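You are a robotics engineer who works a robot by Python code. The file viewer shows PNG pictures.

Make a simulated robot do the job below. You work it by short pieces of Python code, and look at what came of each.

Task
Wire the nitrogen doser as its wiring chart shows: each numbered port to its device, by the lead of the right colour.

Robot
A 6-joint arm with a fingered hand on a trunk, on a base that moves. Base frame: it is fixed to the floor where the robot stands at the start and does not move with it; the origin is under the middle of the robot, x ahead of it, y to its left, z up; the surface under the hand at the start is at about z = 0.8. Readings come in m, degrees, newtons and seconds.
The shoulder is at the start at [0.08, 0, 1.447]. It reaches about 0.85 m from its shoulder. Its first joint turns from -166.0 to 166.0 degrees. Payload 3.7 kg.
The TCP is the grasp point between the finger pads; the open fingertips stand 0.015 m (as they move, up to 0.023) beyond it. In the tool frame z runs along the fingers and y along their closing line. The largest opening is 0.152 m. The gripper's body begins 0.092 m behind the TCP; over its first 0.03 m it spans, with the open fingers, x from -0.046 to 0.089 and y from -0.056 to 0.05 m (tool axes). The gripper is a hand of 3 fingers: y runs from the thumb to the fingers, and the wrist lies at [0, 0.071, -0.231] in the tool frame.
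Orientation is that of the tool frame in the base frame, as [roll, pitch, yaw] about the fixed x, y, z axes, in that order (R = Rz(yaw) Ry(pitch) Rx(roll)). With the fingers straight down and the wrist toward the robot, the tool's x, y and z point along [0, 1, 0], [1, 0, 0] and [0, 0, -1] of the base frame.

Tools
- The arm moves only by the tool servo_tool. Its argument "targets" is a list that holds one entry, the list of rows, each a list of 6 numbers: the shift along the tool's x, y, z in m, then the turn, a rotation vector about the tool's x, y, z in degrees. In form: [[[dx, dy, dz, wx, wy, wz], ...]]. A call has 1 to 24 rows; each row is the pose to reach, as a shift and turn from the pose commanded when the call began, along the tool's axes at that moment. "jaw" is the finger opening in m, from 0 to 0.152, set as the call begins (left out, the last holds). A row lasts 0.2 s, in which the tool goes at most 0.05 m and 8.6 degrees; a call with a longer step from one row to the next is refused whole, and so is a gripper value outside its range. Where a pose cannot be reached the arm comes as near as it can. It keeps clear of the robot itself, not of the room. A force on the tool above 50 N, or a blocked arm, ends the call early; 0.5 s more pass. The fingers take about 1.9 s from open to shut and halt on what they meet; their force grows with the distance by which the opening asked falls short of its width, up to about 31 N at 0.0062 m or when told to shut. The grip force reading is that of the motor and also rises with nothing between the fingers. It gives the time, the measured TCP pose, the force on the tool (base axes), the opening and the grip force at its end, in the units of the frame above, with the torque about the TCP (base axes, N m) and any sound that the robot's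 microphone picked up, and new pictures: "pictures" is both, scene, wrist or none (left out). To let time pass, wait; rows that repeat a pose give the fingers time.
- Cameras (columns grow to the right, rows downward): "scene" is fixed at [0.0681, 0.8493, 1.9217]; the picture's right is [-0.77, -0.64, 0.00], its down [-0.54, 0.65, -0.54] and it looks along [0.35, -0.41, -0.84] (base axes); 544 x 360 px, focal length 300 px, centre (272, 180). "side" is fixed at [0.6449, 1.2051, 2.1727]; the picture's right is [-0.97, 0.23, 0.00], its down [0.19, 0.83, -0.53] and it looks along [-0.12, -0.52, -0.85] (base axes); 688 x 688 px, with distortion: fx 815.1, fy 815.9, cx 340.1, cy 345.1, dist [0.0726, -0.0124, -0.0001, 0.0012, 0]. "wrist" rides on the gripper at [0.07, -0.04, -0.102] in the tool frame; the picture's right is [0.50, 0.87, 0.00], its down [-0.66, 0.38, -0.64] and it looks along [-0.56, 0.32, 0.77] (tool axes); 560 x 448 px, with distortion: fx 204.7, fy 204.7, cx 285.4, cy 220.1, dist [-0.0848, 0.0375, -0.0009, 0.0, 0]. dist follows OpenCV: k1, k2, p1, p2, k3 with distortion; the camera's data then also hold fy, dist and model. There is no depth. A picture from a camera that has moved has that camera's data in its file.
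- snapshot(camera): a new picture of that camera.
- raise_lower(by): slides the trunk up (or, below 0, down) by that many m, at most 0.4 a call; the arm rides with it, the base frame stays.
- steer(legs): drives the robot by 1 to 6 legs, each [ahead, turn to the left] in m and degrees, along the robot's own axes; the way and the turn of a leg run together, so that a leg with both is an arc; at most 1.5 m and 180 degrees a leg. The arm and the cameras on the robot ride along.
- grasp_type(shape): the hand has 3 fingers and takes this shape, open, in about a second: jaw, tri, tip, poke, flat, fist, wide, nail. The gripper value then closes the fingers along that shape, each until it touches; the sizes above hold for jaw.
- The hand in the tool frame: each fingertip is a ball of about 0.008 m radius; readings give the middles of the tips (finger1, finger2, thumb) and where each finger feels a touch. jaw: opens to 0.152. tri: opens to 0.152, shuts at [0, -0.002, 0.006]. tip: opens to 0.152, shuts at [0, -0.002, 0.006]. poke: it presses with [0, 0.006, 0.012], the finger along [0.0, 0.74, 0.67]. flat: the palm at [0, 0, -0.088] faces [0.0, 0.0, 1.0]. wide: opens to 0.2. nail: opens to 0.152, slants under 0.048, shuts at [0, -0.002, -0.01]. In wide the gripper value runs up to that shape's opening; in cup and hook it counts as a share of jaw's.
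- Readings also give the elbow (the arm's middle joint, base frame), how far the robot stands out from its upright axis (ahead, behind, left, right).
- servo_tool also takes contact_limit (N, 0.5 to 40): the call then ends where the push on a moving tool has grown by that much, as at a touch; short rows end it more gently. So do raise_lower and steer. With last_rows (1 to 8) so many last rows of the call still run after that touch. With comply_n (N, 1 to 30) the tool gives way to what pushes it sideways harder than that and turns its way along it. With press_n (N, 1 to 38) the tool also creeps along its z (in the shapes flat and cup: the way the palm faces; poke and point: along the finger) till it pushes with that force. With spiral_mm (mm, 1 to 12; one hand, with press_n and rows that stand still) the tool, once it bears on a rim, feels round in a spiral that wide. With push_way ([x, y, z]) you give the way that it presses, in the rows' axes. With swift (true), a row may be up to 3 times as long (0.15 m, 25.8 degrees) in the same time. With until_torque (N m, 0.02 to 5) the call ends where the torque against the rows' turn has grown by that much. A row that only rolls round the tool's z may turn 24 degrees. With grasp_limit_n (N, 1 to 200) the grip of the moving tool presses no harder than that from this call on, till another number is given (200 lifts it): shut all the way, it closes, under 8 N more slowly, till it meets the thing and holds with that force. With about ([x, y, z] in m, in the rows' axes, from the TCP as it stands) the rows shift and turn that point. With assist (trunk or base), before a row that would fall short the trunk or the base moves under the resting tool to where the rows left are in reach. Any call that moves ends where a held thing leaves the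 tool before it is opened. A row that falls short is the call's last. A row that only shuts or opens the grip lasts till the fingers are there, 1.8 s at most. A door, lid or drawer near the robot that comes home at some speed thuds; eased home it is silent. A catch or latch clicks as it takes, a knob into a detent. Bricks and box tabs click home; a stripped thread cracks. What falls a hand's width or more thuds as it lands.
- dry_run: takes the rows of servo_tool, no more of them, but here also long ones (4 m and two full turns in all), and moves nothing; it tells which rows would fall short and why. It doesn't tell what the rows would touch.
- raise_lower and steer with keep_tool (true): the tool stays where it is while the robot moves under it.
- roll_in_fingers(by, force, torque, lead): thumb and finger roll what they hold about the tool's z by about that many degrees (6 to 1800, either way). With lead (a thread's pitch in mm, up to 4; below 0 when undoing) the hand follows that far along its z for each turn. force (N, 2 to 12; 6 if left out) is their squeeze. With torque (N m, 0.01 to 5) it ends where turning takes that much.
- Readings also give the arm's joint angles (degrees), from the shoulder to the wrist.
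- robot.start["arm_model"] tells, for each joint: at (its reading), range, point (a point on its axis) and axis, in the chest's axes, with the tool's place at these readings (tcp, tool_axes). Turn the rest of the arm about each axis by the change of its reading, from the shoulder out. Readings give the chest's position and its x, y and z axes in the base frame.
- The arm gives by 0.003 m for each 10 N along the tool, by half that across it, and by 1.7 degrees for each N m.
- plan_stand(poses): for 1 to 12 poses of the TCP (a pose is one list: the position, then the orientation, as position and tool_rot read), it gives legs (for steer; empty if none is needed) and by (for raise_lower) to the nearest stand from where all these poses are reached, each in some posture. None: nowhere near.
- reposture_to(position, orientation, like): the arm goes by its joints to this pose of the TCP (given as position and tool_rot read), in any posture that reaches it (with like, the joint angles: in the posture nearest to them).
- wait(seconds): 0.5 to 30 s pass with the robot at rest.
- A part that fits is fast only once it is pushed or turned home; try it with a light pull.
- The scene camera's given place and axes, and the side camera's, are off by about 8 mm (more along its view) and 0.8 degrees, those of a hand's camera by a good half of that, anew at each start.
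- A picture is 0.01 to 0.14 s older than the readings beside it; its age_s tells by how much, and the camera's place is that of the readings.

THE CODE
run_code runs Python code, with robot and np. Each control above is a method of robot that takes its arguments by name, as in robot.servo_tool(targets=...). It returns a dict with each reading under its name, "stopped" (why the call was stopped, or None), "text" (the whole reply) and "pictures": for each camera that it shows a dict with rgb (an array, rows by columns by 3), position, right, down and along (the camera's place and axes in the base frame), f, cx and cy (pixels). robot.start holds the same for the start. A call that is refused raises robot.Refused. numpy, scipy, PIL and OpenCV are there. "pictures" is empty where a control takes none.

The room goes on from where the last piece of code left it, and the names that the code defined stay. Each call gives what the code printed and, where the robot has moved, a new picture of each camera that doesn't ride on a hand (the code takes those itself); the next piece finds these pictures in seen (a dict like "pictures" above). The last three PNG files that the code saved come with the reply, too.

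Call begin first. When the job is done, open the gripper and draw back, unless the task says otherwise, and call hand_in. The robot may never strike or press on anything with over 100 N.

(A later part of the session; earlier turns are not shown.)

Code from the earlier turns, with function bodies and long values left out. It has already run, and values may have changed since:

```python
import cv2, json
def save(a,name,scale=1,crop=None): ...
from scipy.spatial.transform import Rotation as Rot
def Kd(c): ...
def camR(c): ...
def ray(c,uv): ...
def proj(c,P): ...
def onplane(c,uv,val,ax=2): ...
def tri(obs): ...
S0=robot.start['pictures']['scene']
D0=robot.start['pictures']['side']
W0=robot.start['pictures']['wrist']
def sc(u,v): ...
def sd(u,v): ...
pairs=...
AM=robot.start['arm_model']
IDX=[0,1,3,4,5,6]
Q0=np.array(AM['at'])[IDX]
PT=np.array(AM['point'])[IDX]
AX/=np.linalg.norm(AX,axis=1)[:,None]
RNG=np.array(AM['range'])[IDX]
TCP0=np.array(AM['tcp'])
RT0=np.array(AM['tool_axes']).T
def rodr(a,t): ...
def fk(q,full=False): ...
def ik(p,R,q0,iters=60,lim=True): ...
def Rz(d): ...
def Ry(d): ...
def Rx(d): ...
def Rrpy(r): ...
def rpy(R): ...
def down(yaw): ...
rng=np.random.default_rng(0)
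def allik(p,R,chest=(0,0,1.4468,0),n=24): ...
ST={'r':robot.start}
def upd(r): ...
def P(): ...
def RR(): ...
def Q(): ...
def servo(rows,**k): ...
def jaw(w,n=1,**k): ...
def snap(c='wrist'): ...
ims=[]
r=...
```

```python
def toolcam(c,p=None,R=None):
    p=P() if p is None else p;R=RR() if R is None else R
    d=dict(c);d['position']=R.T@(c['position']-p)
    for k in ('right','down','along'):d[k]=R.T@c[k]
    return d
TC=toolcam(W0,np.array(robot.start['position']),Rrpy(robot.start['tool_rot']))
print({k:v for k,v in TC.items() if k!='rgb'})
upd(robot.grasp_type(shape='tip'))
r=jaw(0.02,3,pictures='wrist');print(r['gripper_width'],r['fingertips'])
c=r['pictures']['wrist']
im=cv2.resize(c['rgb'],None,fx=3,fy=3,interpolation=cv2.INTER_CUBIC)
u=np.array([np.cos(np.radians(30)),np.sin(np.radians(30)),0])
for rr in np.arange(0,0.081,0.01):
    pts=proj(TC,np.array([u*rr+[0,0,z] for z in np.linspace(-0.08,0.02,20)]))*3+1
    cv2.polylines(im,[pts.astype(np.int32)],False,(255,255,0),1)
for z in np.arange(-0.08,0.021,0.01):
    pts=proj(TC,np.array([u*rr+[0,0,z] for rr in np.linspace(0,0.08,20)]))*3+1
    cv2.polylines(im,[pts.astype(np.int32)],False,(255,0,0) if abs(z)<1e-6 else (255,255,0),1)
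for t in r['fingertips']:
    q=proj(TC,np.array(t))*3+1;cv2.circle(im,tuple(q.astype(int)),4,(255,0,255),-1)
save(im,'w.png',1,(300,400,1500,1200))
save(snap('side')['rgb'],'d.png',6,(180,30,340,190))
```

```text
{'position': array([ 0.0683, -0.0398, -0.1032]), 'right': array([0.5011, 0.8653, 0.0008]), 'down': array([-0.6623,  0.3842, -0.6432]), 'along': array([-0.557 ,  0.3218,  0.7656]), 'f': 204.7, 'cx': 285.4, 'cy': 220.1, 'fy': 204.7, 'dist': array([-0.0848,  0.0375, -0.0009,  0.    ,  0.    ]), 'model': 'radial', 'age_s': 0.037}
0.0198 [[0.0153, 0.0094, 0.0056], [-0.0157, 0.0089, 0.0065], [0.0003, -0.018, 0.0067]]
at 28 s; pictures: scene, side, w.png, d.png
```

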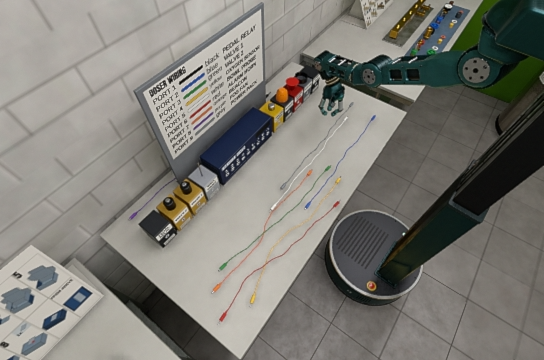

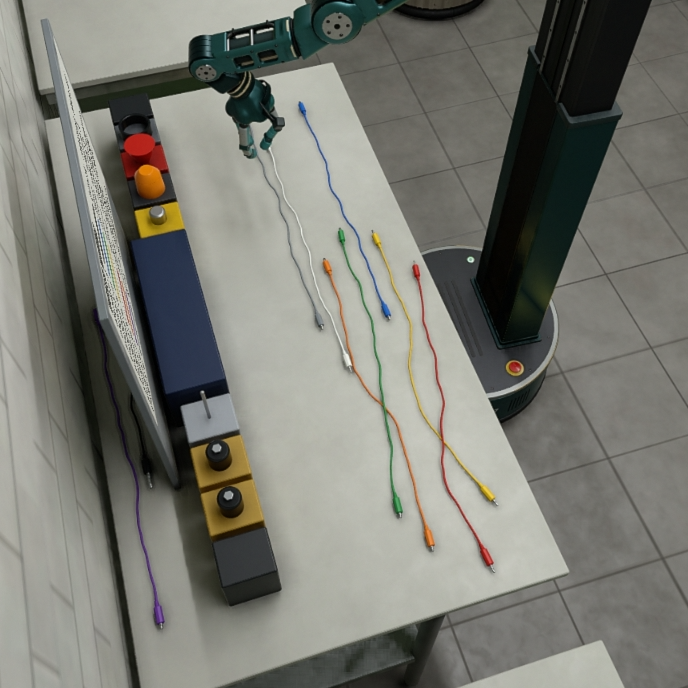

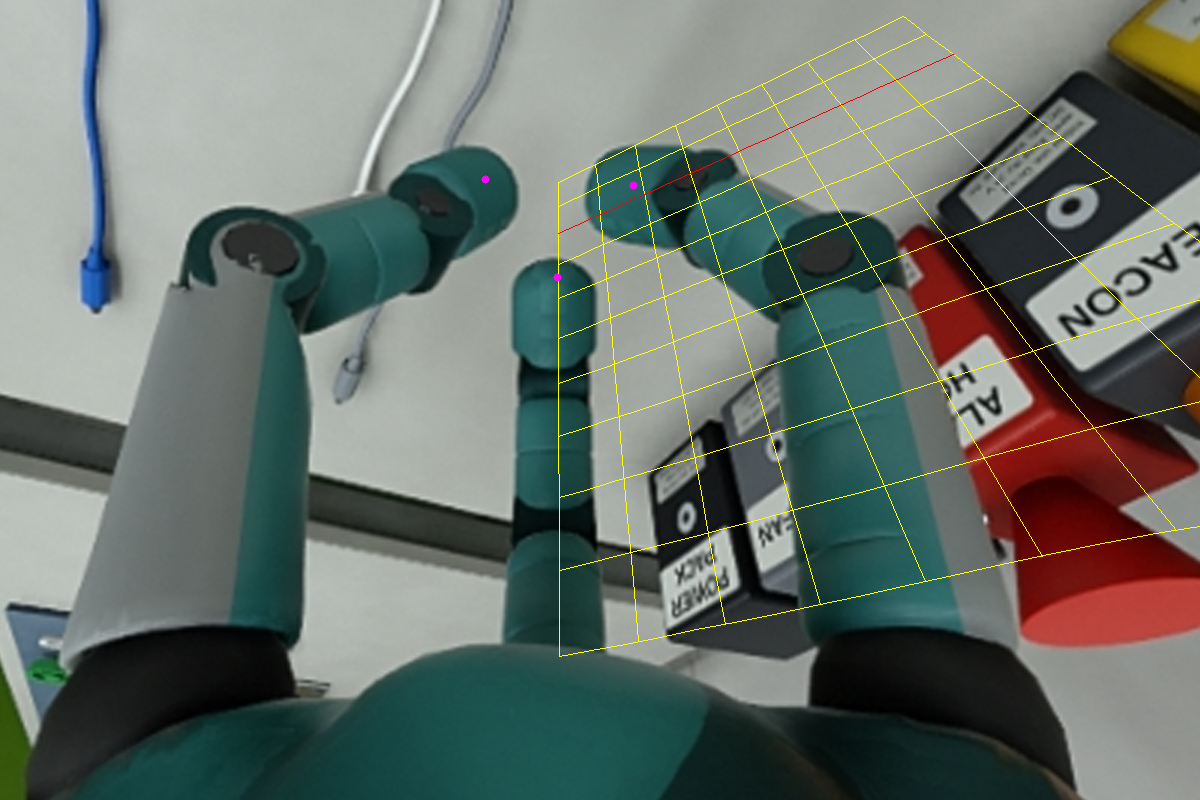

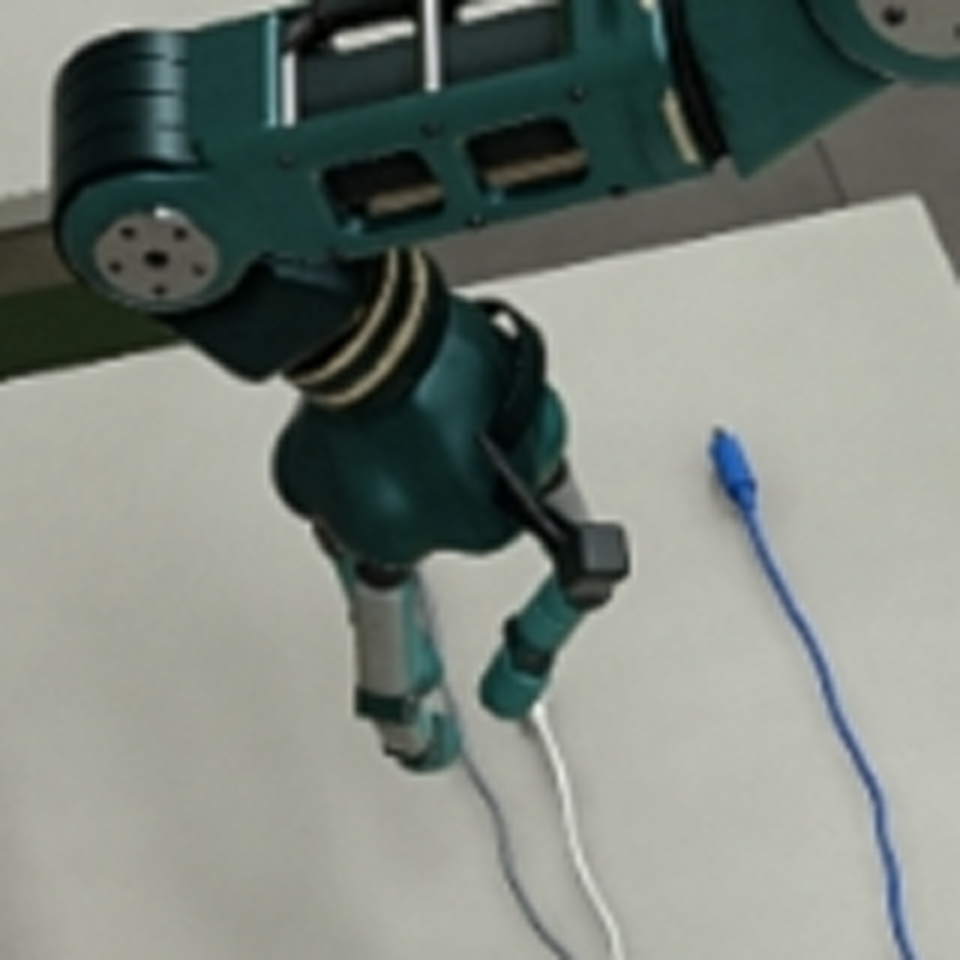

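```python
from scipy.spatial.transform import Slerp
def chest():
    r=ST['r'];A=np.array(r['chest axes']);return (*r['chest position'],np.degrees(np.arctan2(A[0,1],A[0,0])))
def interp(p0,R0,p1,R1,ds=0.03,da=7.0):
    rv=Rot.from_matrix(R0.T@R1).as_rotvec()
    n=max(1,int(np.ceil(max(np.linalg.norm(p1-p0)/ds,np.degrees(np.linalg.norm(rv))/da)-1e-9)))
    return [(p0+(p1-p0)*k/n,R0@Rot.from_rotvec(rv*k/n).as_matrix()) for k in range(1,n+1)]
def path(wps,ds=0.03,da=7.0,start=None):
    p0,R0=(P(),RR()) if start is None else start;out=[]
    for p1,R1 in wps:
        p1=np.array(p1,float);out+=interp(p0,R0,p1,R1,ds,da);p0,R0=p1,R1
    return out
def follow(poses,q=None,ch=None):
    q=Q() if q is None else q;ch=chest() if ch is None else ch;Rc=Rz(ch[3]);qs=[];es=[]
    for p,R in poses:
        q,e=ik(Rc.T@(p-np.array(ch[:3])),Rc.T@R,q,30);qs.append(q);es.append(e)
    return np.array(qs),np.array(es)
def margin(q):
    q=np.atleast_2d(q);return np.minimum(q-RNG[:,0],RNG[:,1]-q).min()
def torows(poses,p0,R0): return [np.r_[R0.T@(p-p0),np.degrees(Rot.from_matrix(R0.T@R).as_rotvec())] for p,R in poses]
def go(wps,ds=0.03,da=7.0,check=True,**k):
    poses=path(wps,ds,da)
    if check:
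        qs,es=follow(poses)
        jump=np.abs(np.diff(np.vstack([Q(),qs]),axis=0)).max()
        if es.max()>2e-3 or jump>40:
            i=int(np.argmax(es));raise RuntimeError(f'path bad: err {es.max():.4f} at {i}/{len(es)} q={qs[i].round()} jump {jump:.0f}')
    while poses:
        part,poses=poses[:24],poses[24:]
        kk=dict(k)
        if poses: kk.pop('pictures',None)
        r=servo(torows(part,P(),RR()),**kk)
        if r['stopped']: print('STOPPED',r['stopped']);break
    return r
def brief(r=None):
    r=ST['r'] if r is None else r
    print('p',r['position'],'rot',r['tool_rot'],'F',r['contact_force'],'w',r['gripper_width'],'gf',r['gripper_force'],'q',Q().round().tolist(),'ch',np.round(chest(),3).tolist(),'stop',r['stopped'])
def tilted(az,tilt,yaw):
    # hand straight down with tool x at azimuth az+yaw, then fingers swung toward azimuth az by tilt
    return Rz(az)@Ry(-tilt)@down(yaw)
for h in [1.4,1.3,1.2]:
  for y in [-0.35,0,0.3]:
    for yaw in [180,240,300,0]:
        print(h,y,yaw,[np.round(s).astype(int).tolist() for s in allik((0.67,y,0.85),tilted(3,30,yaw),(0,0,h,0),8)])
save(D0['rgb'],'d.png',5,(230,560,520,688))
```

```text
1.4 -0.35 180 []
1.4 -0.35 240 []
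1.4 -0.35 300 []
1.4 -0.35 0 []
1.4 0 180 [[-8, 36, 40, -50, -62, -55]]
1.4 0 240 [[-4, 24, 55, -57, -23, -102]]
1.4 0 300 [[6, 25, 53, 65, -30, 91], [6, 25, 53, -115, 30, -89]]
1.4 0 0 [[9, 40, 33, 51, -65, 47]]
1.4 0.3 180 []
1.4 0.3 240 []
1.4 0.3 300 []
1.4 0.3 0 []
1.3 -0.35 180 [[31, 56, 23, -32, -37, -95], [31, 56, 23, 148, 37, 85]]
1.3 -0.35 240 [[38, 49, 31, 55, -23, 135], [38, 49, 31, -125, 23, -45]]
1.3 -0.35 300 []
1.3 -0.35 0 []
1.3 0 180 [[-8, 32, 69, -43, -79, -75]]
1.3 0 240 [[-4, 22, 81, 150, 41, 48], [-4, 22, 81, -30, -41, -132]]
1.3 0 300 [[6, 22, 80, 40, -45, 122], [6, 22, 80, -140, 45, -58]]
1.3 0 0 [[9, 34, 66, 46, -83, 68]]
1.3 0.3 180 []
1.3 0.3 240 [[-38, 50, 29, 110, 54, 103], [-38, 50, 29, -70, -54, -77]]
1.3 0.3 300 [[-31, 37, 55, 163, 25, 3]]
1.3 0.3 0 [[-25, 45, 45, 34, -54, 89], [-25, 45, 45, -146, 54, -91]]
1.2 -0.35 180 [[31, 52, 54, -21, -61, -110]]
1.2 -0.35 240 [[38, 46, 59, -152, 42, -14], [38, 46, 59, 28, -42, 166]]
1.2 -0.35 300 [[43, 64, 19, 68, -66, 77]]
1.2 -0.35 0 []
1.2 0 180 [[-8, 37, 84, -42, -93, -87]]
1.2 0 240 [[-4, 26, 96, -23, -59, -144]]
1.2 0 300 [[6, 27, 95, 31, -61, 136]]
1.2 0 0 [[9, 38, 81, 45, -96, 82]]
1.2 0.3 180 []
1.2 0.3 240 [[-38, 46, 58, -56, -66, -103]]
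1.2 0.3 300 []
1.2 0.3 0 [[-25, 46, 64, 29, -71, 101]]
at 28 s; pictures: d.png
```

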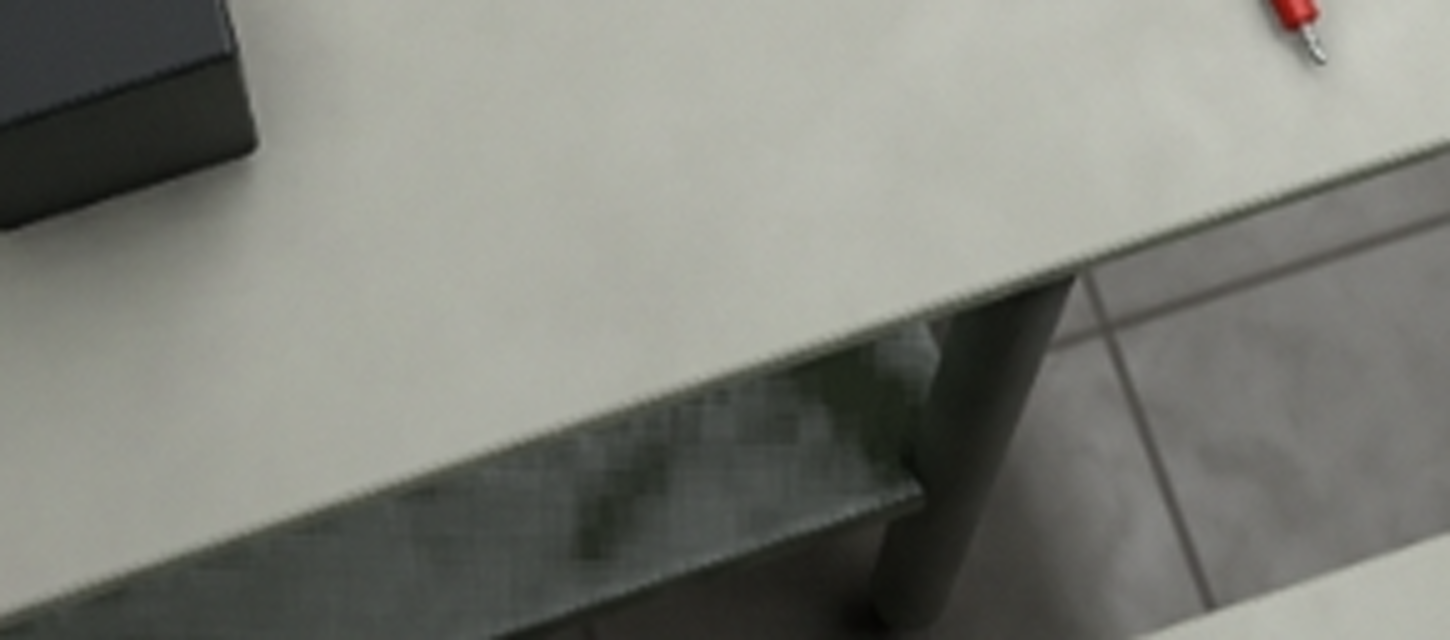

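```python
print(onplane(D0,np.array([411,684.]),0), onplane(D0,np.array([414,658.]),0.2), onplane(D0,np.array([414,658.]),0.15))
upd(robot.grasp_type(shape='wide'))
r=go([((0.58,-0.1,0.96),tilted(3,35,150))]);brief()
r=upd(robot.raise_lower(by=-0.12,keep_tool=True));brief()
VIEWS={}
def view(name=None):
    c=snap();c['tcp']=P();c['R']=RR()
    if name:VIEWS[name]=c
    return c
def show(c,name='w.png',s=2.5,rot=True):
    a=c['rgb'][::-1,::-1] if rot else c['rgb'];save(a,name,s)
c=view('a0');show(c)
```

```text
[0.3914 0.8849 0.    ] [0.3931 0.8634 0.2   ] [0.3867 0.8548 0.15  ]
Traceback (most recent call last):
  File "code7", line 3, in <module>
    r=go([((0.58,-0.1,0.96),tilted(3,35,150))]);brief()
  File "code6", line 27, in go
    i=int(np.argmax(es));raise RuntimeError(f'path bad: err {es.max():.4f} at {i}/{len(es)} q={qs[i].round()} jump {jump:.0f}')
                         ^^^^^^^^^^^^^^^^^^^^^^^^^^^^^^^^^^^^^^^^^^^^^^^^^^^^^^^^^^^^^^^^^^^^^^^^^^^^^^^^^^^^^^^^^^^^^^^^^^^^^^
RuntimeError: path bad: err 0.0322 at 1/11 q=[   9.   40.   49.  -16. -115.  -23.] jump 14
at 29 s; pictures: scene, side
```

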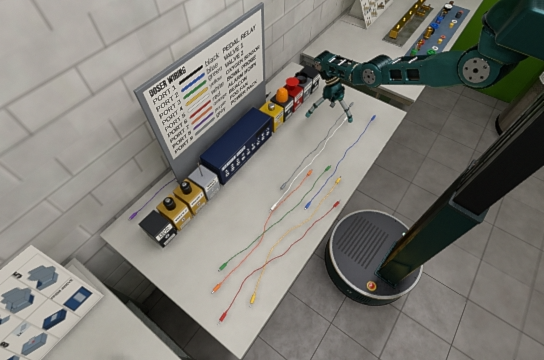

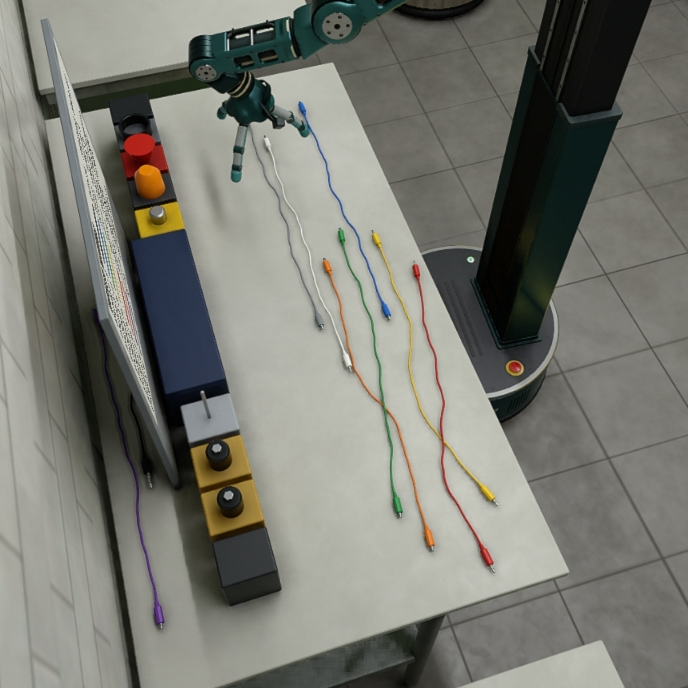

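```python
AZ=4.3
def toT(p): return np.asarray(p)@Rz(AZ)      # base -> table-aligned axes
def frT(p): return np.asarray(p)@Rz(AZ).T
for k,p in {'doserL':(0.6837,0.4471,0.9),'doserR':(0.7076,0.0916,0.9),'relay':(0.6579,0.8097,.8),'relayb':(0.7447,0.8104,.9),'chartL':(0.8022,0.5963,.8),'chartR':(0.8459,-0.0209,1.33),'t1':(0.2801,-0.4435,.8),'t2':(0.1802,0.892,.8),'t3':(0.988,-0.3955,.8),'t4':(0.8965,0.9073,.8),'leg':(0.39,0.885,0),'beacon':(0.7616,-0.0529,0.9417),'horn':(0.7715,-0.1434,0.9259),'probe':(0.7226,0.5129,0.9821),'valve':(0.7102,0.6861,0.9418)}.items(): print(k,toT(p))
ZT=0.8
# boxes in table axes: lo, hi
BOX={'table':([0.24,-0.47,0.76],[0.96,0.88,ZT]),'devs':([0.712,-0.42,ZT],[0.82,0.77,0.905]),'topsR':([0.725,-0.33,0.9],[0.79,0.01,0.97]),'topsL':([0.735,0.44,0.9],[0.785,0.66,0.985]),
'chart':([0.835,-0.09,ZT],[0.86,0.54,1.335]),'wall':([0.98,-3,0],[1.2,3,3])}
def handspheres(rt=0.018):
    S=[]
    for a in (30,150,270):
        u=np.array([np.cos(np.radians(a)),np.sin(np.radians(a)),0])
        rd=rt+0.014*max(0,1-(rt-0.018)/0.06);rk=0.046+(rt-0.018)*0.33
        for r_,z,rad in [(rt,0.006,0.008),(rd,-0.007,0.008),((rd+rk)/2,-0.02,0.008),(rk,-0.033,0.0095),((rk+0.04)/2,-0.064,0.01),(0.04,-0.11,0.018)]: S.append([*(u*r_+[0,0,z]),rad])
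    S+=[[0,0,-0.125,0.045],[0.074,-0.042,-0.108,0.02],[0,0.026,-0.177,0.04],[0,0.071,-0.231,0.055]]
    return np.array(S)
def spheres(q,ch,rt=0.018):
    p,R,pts,axs=fk(q,True);H=handspheres(rt)
    C=[H[:,:3]@R.T+p];rad=[H[:,3]]
    for a,b,r_ in [(pts[4],pts[2],0.05),(pts[2],pts[1],0.06)]:
        C.append(np.array([a+(b-a)*t for t in np.linspace(0,1,6)]));rad.append(np.full(6,r_))
    return np.vstack(C)@Rz(ch[3]).T+np.array(ch[:3]),np.concatenate(rad)
def clear(C,rad,skip=()):
    C=toT(C);out={}
    for k,(lo,hi) in BOX.items():
        if k in skip: continue
        d=np.maximum(np.array(lo)-C,C-np.array(hi));dd=np.linalg.norm(np.maximum(d,0),axis=1)+np.minimum(d.max(1),0)-rad
        out[k]=dd.min()
    return out
def minclear(qs,ch=None,rt=None,skip=()):
    ch=chest() if ch is None else ch
    rt=ST['r']['gripper_width']/2+0.008 if rt is None else rt
    best=(9,None)
    for q in np.atleast_2d(qs):
        c=clear(*spheres(q,ch,rt),skip);k=min(c,key=c.get)
        if c[k]<best[0]:best=(round(float(c[k]),4),k)
    return best
def wfk(q,ch=None):
    ch=chest() if ch is None else ch;p,R=fk(q);return Rz(ch[3])@p+np.array(ch[:3]),Rz(ch[3])@R
def wik(p,R,q=None,ch=None):
    qs,es=follow([(np.array(p,float),R)]*3,q,ch);return qs[-1],es[-1]
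def goj(q1,cl=0.02,final=None,**k):
    q0=Q();n=max(2,int(np.abs(q1-q0).max()/5)+1)
    qs=np.array([q0+(q1-q0)*t for t in np.linspace(0,1,n+1)[1:]])
    mc=minclear(qs)
    if mc[0]<cl: raise RuntimeError(f'clearance {mc}')
    wps=[wfk(q) for q in qs]
    if final is not None: wps[-1]=final
    return go(wps,check=False,**k)
def gop(p,R,cl=0.02,**k):
    p=np.array(p,float)
    sols=allik(p,R,chest(),10);q,e=wik(p,R)
    if e<2e-4: sols.append(q)
    if not sols: raise RuntimeError('no ik')
    q=min(sols,key=lambda s:np.abs(s-Q()).max())
    return goj(q,cl,final=(p,R),**k)
r=gop((0.58,-0.1,0.98),tilted(4,35,150));brief()
r=upd(robot.raise_lower(by=-0.1,keep_tool=True));brief()
VIEWS={}
def view(name=None):
    c=snap();c['tcp']=P();c['R']=RR()
    if name:VIEWS[name]=c
    return c
def show(c,name='w.png',s=2.5,rot=True):
    a=c['rgb'][::-1,::-1] if rot else c['rgb'];save(a,name,s)
c=view('a0');show(c)
```

```text
doserL [0.7153 0.3946 0.9   ]
doserR [0.7125 0.0383 0.9   ]
relay [0.7168 0.7581 0.8   ]
relayb [0.8034 0.7523 0.9   ]
chartL [0.8447 0.5345 0.8   ]
chartR [ 0.842  -0.0843  1.33  ]
t1 [ 0.2461 -0.4633  0.8   ]
t2 [0.2466 0.876  0.8   ]
t3 [ 0.9556 -0.4685  0.8   ]
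t4 [0.962  0.8375 0.8   ]
leg [0.4553 0.8533 0.    ]
beacon [ 0.7555 -0.1099  0.9417]
horn [ 0.7586 -0.2008  0.9259]
probe [0.759  0.4573 0.9821]
valve [0.7596 0.6309 0.9418]
p [0.58, -0.0988, 0.9809] rot [160.6, 29.7, 148.9] F [-0.7, 0.8, 0.2] w 0.1988 gf 0.1 q [7.0, 18.0, 92.0, -31.0, -91.0, -66.0] ch [-0.0, 0.0, 1.447, 0.0] stop None
p [0.5803, -0.099, 0.981] rot [160.6, 29.7, 148.8] F [-0.5, 0.5, 0.2] w 0.1988 gf 0.1 q [7.0, 24.0, 106.0, -32.0, -108.0, -76.0] ch [0.0, 0.0, 1.347, 0.0] stop None
at 35 s; pictures: scene, side, w.png
```

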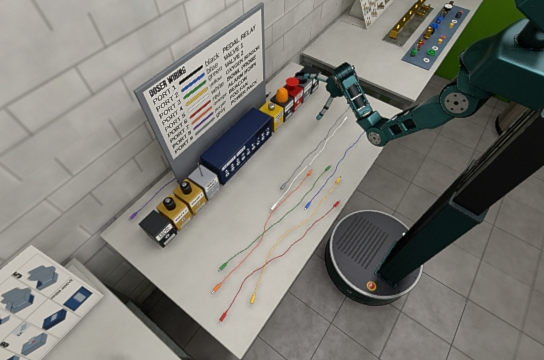

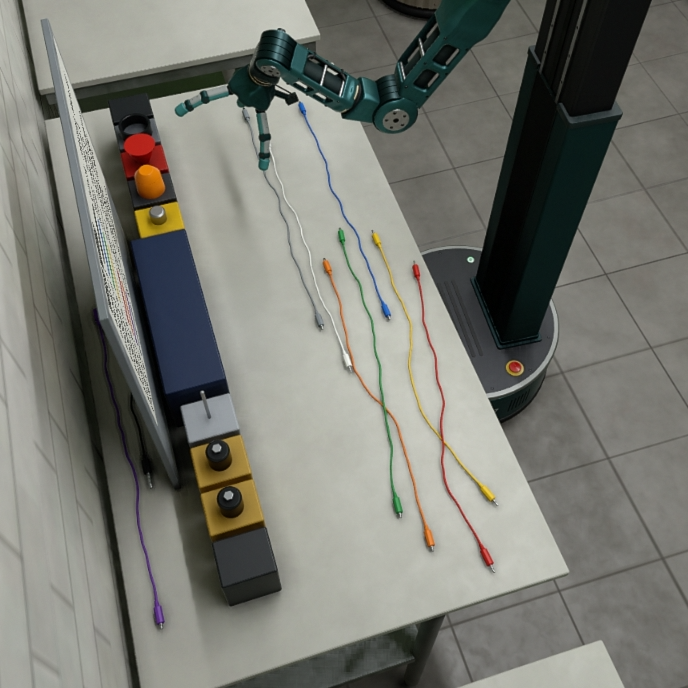

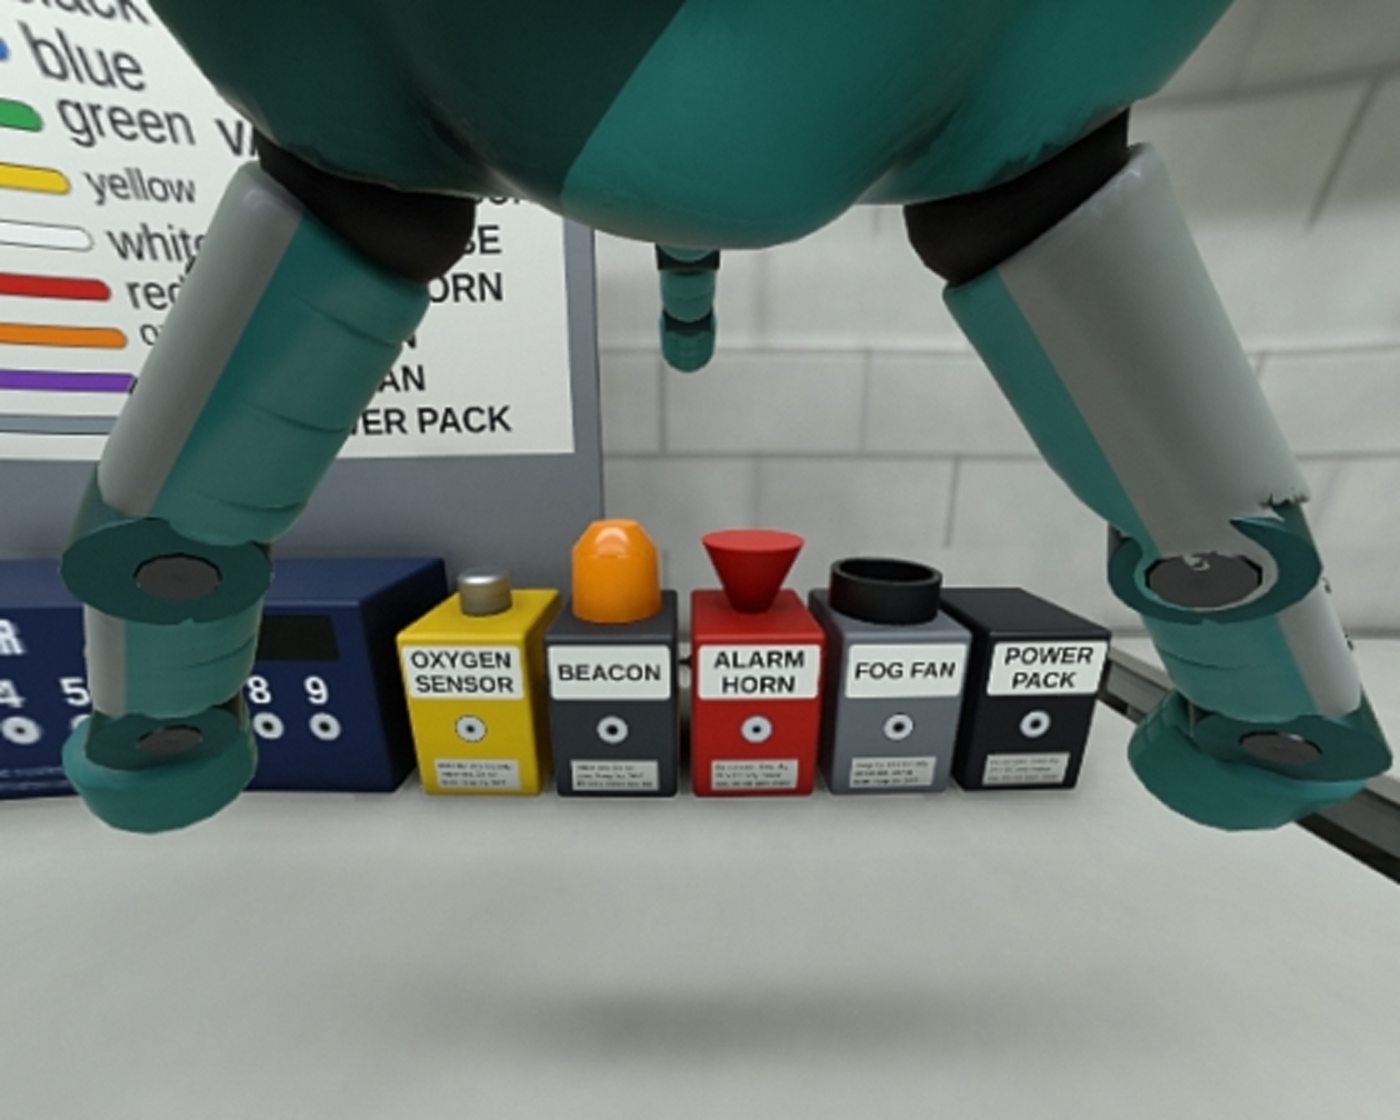

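```python
r=gop((0.56,0.22,0.93),tilted(4,35,150));brief()
c=view('a1');show(c,'w1.png')
r=upd(robot.raise_lower(by=0.12));brief()
r=gop((0.50,0.2,1.2),tilted(4,62,150));brief()
c=view('chart');show(c,'w2.png')
```

```text
Traceback (most recent call last):
  File "code9", line 1, in <module>
    r=gop((0.56,0.22,0.93),tilted(4,35,150));brief()
  File "code8", line 54, in gop
    if not sols: raise RuntimeError('no ik')
                 ^^^^^^^^^^^^^^^^^^^^^^^^^^^
RuntimeError: no ik
at 35 s; pictures: none, as the robot has not moved
```

```python
HMAX=1.475
def seedik(p,R,ch):
    Rc=Rz(ch[3]);pc=Rc.T@(np.array(p)-np.array(ch[:3]));Rr=Rc.T@R
    w=pc+Rr@np.array([0,0.0707,-0.2305]);d=w-[0.08,0,0]
    L=np.linalg.norm(d)
    if L>0.606 or L<0.2: return []
    q1=-np.degrees(np.arctan2(d[1],d[0]));el=np.degrees(np.arctan2(d[2],np.hypot(d[0],d[1])))
    a,b=0.3431,0.2640
    al=np.degrees(np.arccos(np.clip((a*a+L*L-b*b)/(2*a*L),-1,1)));be=180-np.degrees(np.arccos(np.clip((a*a+b*b-L*L)/(2*a*b),-1,1)))
    q2=el-al+84.1;q3=be+13.5
    out=[]
    for q4,q5 in [(-60,-60),(60,-60),(0,-90),(150,30),(-150,30),(-120,-60),(120,-60),(0,20)]:
        q=np.array([q1,q2,q3,q4,q5,0.]);_,R0,_,ax=fk(q,True)
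        q[5]=np.degrees(Rot.from_matrix(Rr@R0.T).as_rotvec()@ax[5])
        q,e=ik(pc,Rr,q,25,lim=False);q=(q+180)%360-180
        if e<2e-4:
            q2_=q.copy();q2_[3]+=180;q2_[4]=-q[4];q2_[5]+=180;q2_,e2=ik(pc,Rr,(q2_+180)%360-180,25,lim=False);q2_=(q2_+180)%360-180
            for s in (q,q2_) if e2<2e-4 else (q,):
                if margin(s)>0: out.append(s)
            break
    return out
def qscore(q):
    q=np.atleast_2d(q)
    return min(margin(q),(q[:,2]-22).min(),np.abs(q[:,4]).min()-8)
def scanh(poses,base=None,hs=np.arange(1.05,HMAX+.001,0.025)):
    ch=chest();base=(ch[0],ch[1],ch[3]) if base is None else base;res=[]
    for h in hs:
        c=(base[0],base[1],h,base[2])
        for s in seedik(*poses[0],c):
            qs,es=follow(path(poses[1:],start=poses[0]),s,c) if len(poses)>1 else (np.array([s]),np.zeros(1))
            if es.max()<1e-3: res.append((round(qscore(np.vstack([s,qs])),1),round(h,3),s.round()))
    return sorted(res,key=lambda x:-x[0])
def trunk(h,keep=False):
    r=ST['r']
    while abs(h-chest()[2])>0.004:
        r=upd(robot.raise_lower(by=float(np.clip(h-chest()[2],-.4,.4)),keep_tool=keep))
        if r['stopped']: print('STOPPED',r['stopped']);break
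    return r
def gop(p,R,cl=0.02,**k):
    p=np.array(p,float);sols=seedik(p,R,chest())
    if not sols: raise RuntimeError('no ik')
    q=min(sols,key=lambda s:np.abs(s-Q()).max())
    return goj(q,cl,final=(p,R),**k)
print(seedik(P(),RR(),chest()),Q())
for ps in [((0.56,0.22,0.93),tilted(4,35,150)),((0.56,0.22,0.93),tilted(4,35,180)),((0.50,0.2,1.2),tilted(4,62,150)),((0.50,0.2,1.1),tilted(4,70,150))]:
    print(scanh([(np.array(ps[0]),ps[1])])[:4])
```

```text
[array([   6.6578,   24.1694,  105.5267,  -32.5962, -107.8877,  -76.2612])] [   6.7   24.3  105.5  -32.5 -107.9  -76.3]
[(np.float64(21.2), np.float64(1.475), array([-36.,  31.,  53., -34., -94., -16.])), (np.float64(15.9), np.float64(1.45), array([-36.,  30.,  61., -35., -99., -20.])), (np.float64(11.2), np.float64(1.425), array([ -36.,   29.,   67.,  -36., -104.,  -23.])), (np.float64(6.9), np.float64(1.4), array([ -36.,   30.,   72.,  -36., -108.,  -27.]))]
[(np.float64(29.0), np.float64(1.475), array([-39.,  27.,  55., -51., -86., -36.])), (np.float64(25.0), np.float64(1.45), array([-39.,  26.,  63., -51., -90., -41.])), (np.float64(21.3), np.float64(1.425), array([-39.,  26.,  69., -51., -94., -46.])), (np.float64(17.9), np.float64(1.4), array([-39.,  26.,  74., -52., -97., -50.]))]
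[]
[(np.float64(13.7), np.float64(1.475), array([ -49.,    6.,  108.,  -57., -101.,  -11.])), (np.float64(10.8), np.float64(1.45), array([ -49.,    7.,  112.,  -58., -104.,  -16.])), (np.float64(8.1), np.float64(1.425), array([ -49.,    9.,  115.,  -60., -107.,  -21.])), (np.float64(5.4), np.float64(1.4), array([ -49.,   11.,  118.,  -61., -110.,  -25.]))]
at 35 s; pictures: none, as the robot has not moved
```

```python
trunk(1.46)
r=gop((0.56,0.22,0.93),tilted(4,35,150));brief()
c=view('a1');show(c,'w1.png')
r=gop((0.52,0.2,1.1),tilted(4,75,150));brief()
c=view('chart');show(c,'w2.png')
```

```text
p [0.5606, 0.22, 0.9292] rot [160.8, 30.0, 148.6] F [-0.3, 0.0, 0.3] w 0.1988 gf 0.1 q [-36.0, 31.0, 57.0, -35.0, -97.0, -18.0] ch [0.0, 0.001, 1.459, 0.0] stop None
p [0.5182, 0.198, 1.1] rot [118.5, 57.0, 118.9] F [-0.8, -0.1, 0.1] w 0.1988 gf 0.1 q [-48.0, 7.0, 106.0, -60.0, -96.0, -10.0] ch [0.001, 0.001, 1.459, 0.0] stop None
at 44 s; pictures: scene, side, w1.png, w2.png
```

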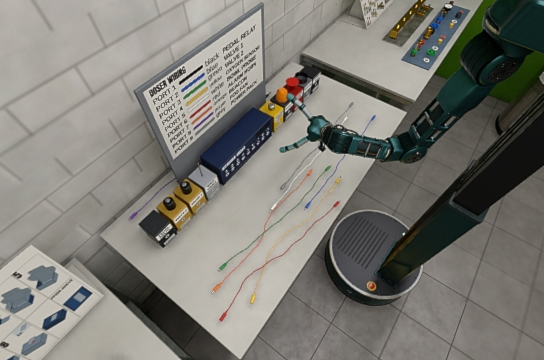

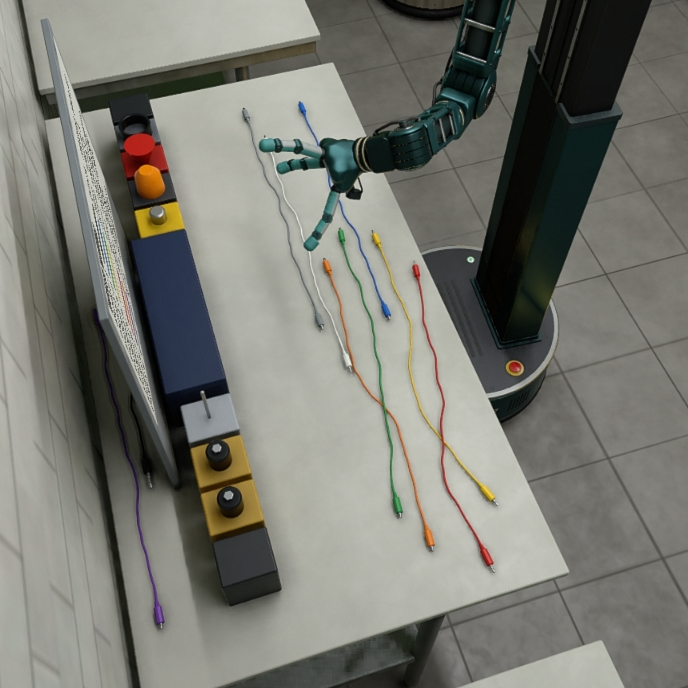

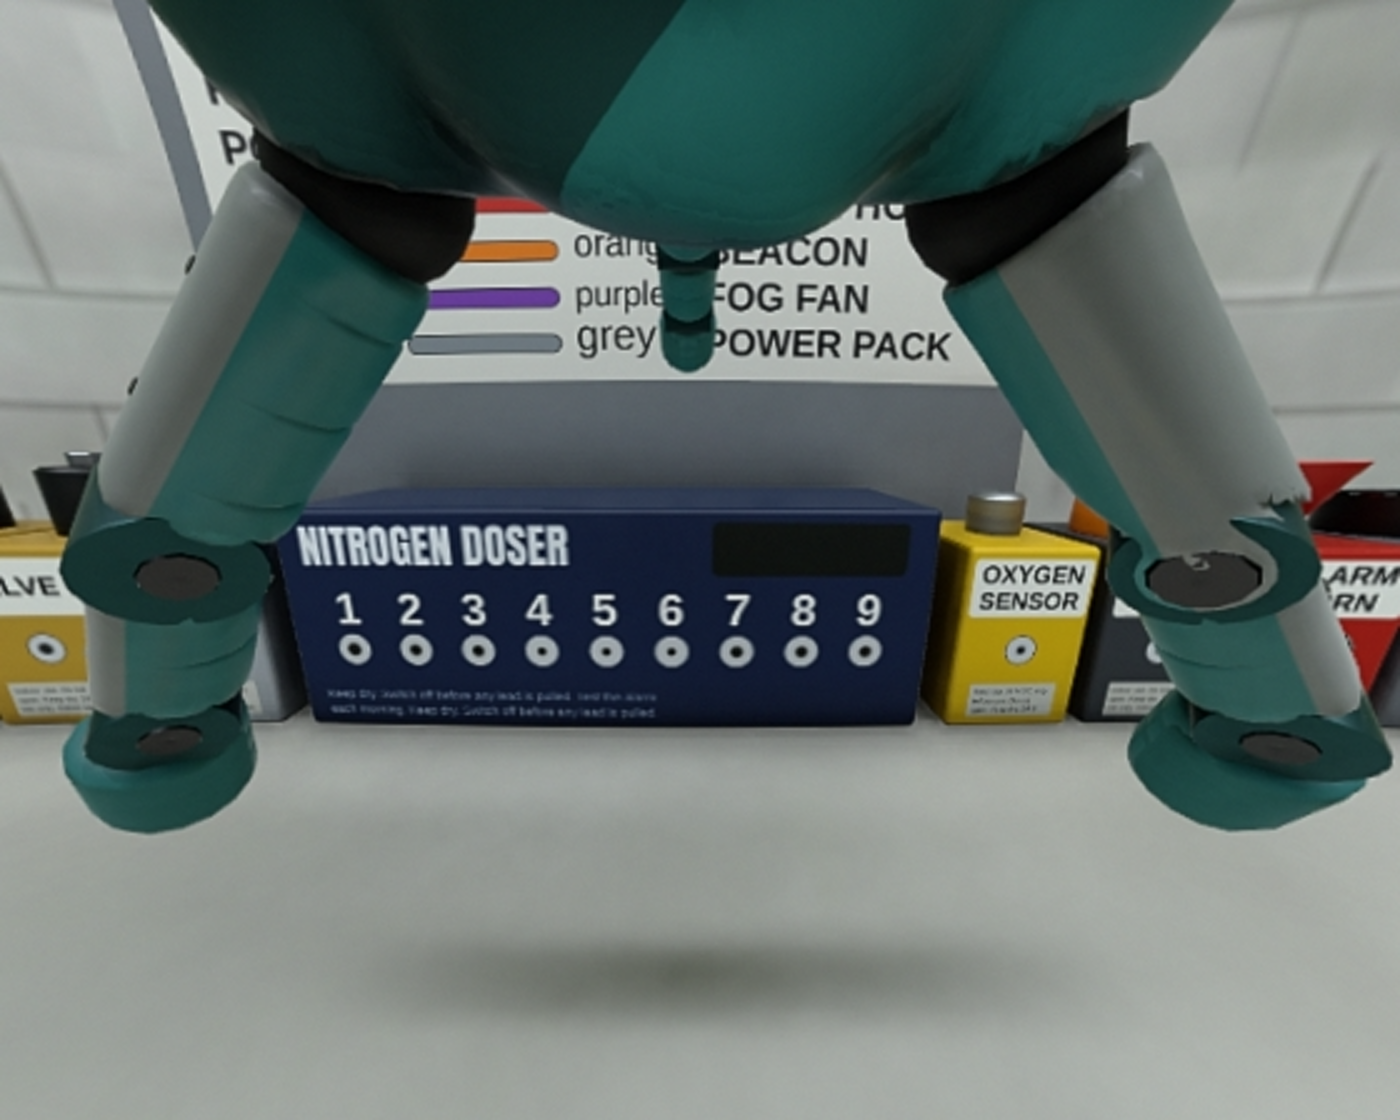

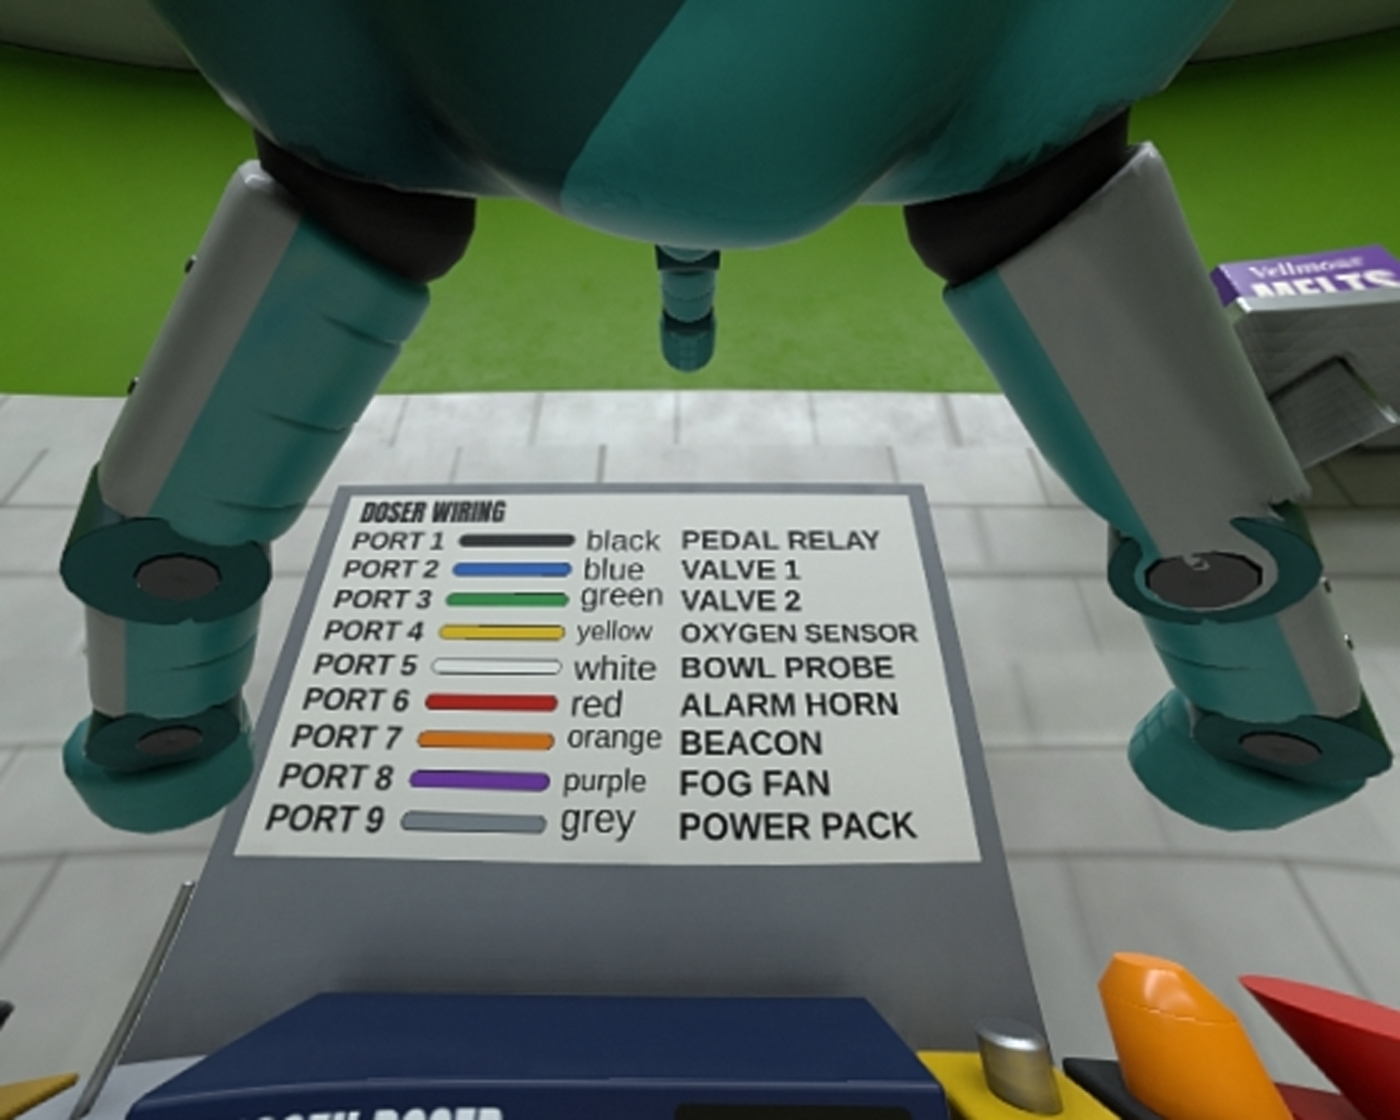

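```python
upd(robot.grasp_type(shape='jaw'))
gop((0.56,0.22,0.96),tilted(4,35,170))
trunk(1.40,True)
cands=[((0.60,0.25,0.90),tilted(4,35,170)),((0.62,0.17,0.89),tilted(4,30,180)),((0.60,0.2,0.9),tilted(4,45,210)),((0.58,0.2,0.92),tilted(4,55,240)),((0.58,0.3,0.90),tilted(25,45,180)),((0.60,0.1,0.91),tilted(-20,40,150)),
((0.6,0.15,0.92),tilted(4,50,120)),((0.63,0.05,0.93),tilted(4,15,160)),((0.62,-0.05,0.89),tilted(4,35,170)),((0.62,-0.2,0.89),tilted(4,40,180)),((0.58,-0.25,0.9),tilted(-20,45,150)),((0.58,-0.12,0.91),tilted(15,45,210))]
ims=[]
for i,(p,R) in enumerate(cands):
    try:
        gop(p,R,cl=0.015);c=view(f'c{i}');ims.append(c['rgb'][::-1,::-1]);brief()
    except RuntimeError as e: print(i,e)
def grid(ims,n=3):
    ims=list(ims)
    while len(ims)%n: ims.append(np.zeros_like(ims[0]))
    return np.vstack([np.hstack(ims[i:i+n]) for i in range(0,len(ims),n)])
save(grid(ims),'w.png')
```

```text
p [0.6006, 0.249, 0.8994] rot [173.1, 34.2, 172.0] F [0.5, -0.2, 0.7] w 0.1516 gf 0.1 q [-38.0, 40.0, 44.0, -46.0, -89.0, -30.0] ch [0.001, 0.0, 1.401, 0.0] stop None
1 clearance (0.014, 'devs')
p [0.5972, 0.1996, 0.8995] rot [-153.3, 37.5, -136.5] F [0.2, 0.0, 0.1] w 0.1516 gf 0.0 q [-37.0, 20.0, 66.0, -72.0, -69.0, -53.0] ch [0.0, 0.0, 1.401, 0.0] stop None
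p [0.5801, 0.1999, 0.9202] rot [-129.0, 24.3, -104.7] F [-0.3, 0.5, 0.4] w 0.1516 gf 0.2 q [-39.0, 11.0, 72.0, -97.0, -54.0, -56.0] ch [0.0, -0.0, 1.401, 0.0] stop None
p [0.5785, 0.3007, 0.9018] rot [-179.9, 45.2, -154.7] F [0.8, 0.2, -1.5] w 0.1516 gf 0.1 q [-43.0, 25.0, 64.0, -56.0, -70.0, -44.0] ch [0.0, 0.0, 1.401, 0.0] stop None
p [0.6025, 0.1002, 0.9088] rot [157.3, 33.9, 122.8] F [0.2, 0.4, 0.2] w 0.1516 gf 0.1 q [-25.0, 32.0, 61.0, -36.0, -105.0, -9.0] ch [0.001, -0.0, 1.401, 0.0] stop None
p [0.5988, 0.15, 0.9193] rot [134.1, 22.4, 114.5] F [-0.1, 0.1, -0.3] w 0.1516 gf 0.1 q [-25.0, 21.0, 81.0, -22.0, -95.0, -4.0] ch [0.001, -0.0, 1.401, 0.0] stop None
7 clearance (0.0055, 'topsR')
p [0.6221, -0.0501, 0.8915] rot [172.9, 34.0, 172.0] F [-0.1, -0.1, 0.4] w 0.1516 gf 0.0 q [-1.0, 20.0, 76.0, -40.0, -73.0, -66.0] ch [0.0, -0.0, 1.401, 0.0] stop None
p [0.6176, -0.2019, 0.8894] rot [180.0, 40.5, -176.0] F [0.2, 0.0, 0.0] w 0.1516 gf 0.0 q [20.0, 19.0, 73.0, -32.0, -46.0, -86.0] ch [0.0, -0.0, 1.401, 0.0] stop None
p [0.582, -0.2482, 0.9009] rot [153.5, 37.7, 121.0] F [-0.1, -0.8, 0.5] w 0.1516 gf 0.1 q [20.0, 21.0, 76.0, -35.0, -77.0, -44.0] ch [0.0, -0.0, 1.401, 0.0] stop None
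p [0.5815, -0.1202, 0.91] rot [-153.3, 37.5, -125.9] F [-0.1, -0.3, 1.7] w 0.1516 gf 0.1 q [20.0, 4.0, 91.0, -3.0, -23.0, -136.0] ch [0.0, -0.0, 1.401, 0.0] stop None
at 72 s; pictures: scene, side, w.png
```

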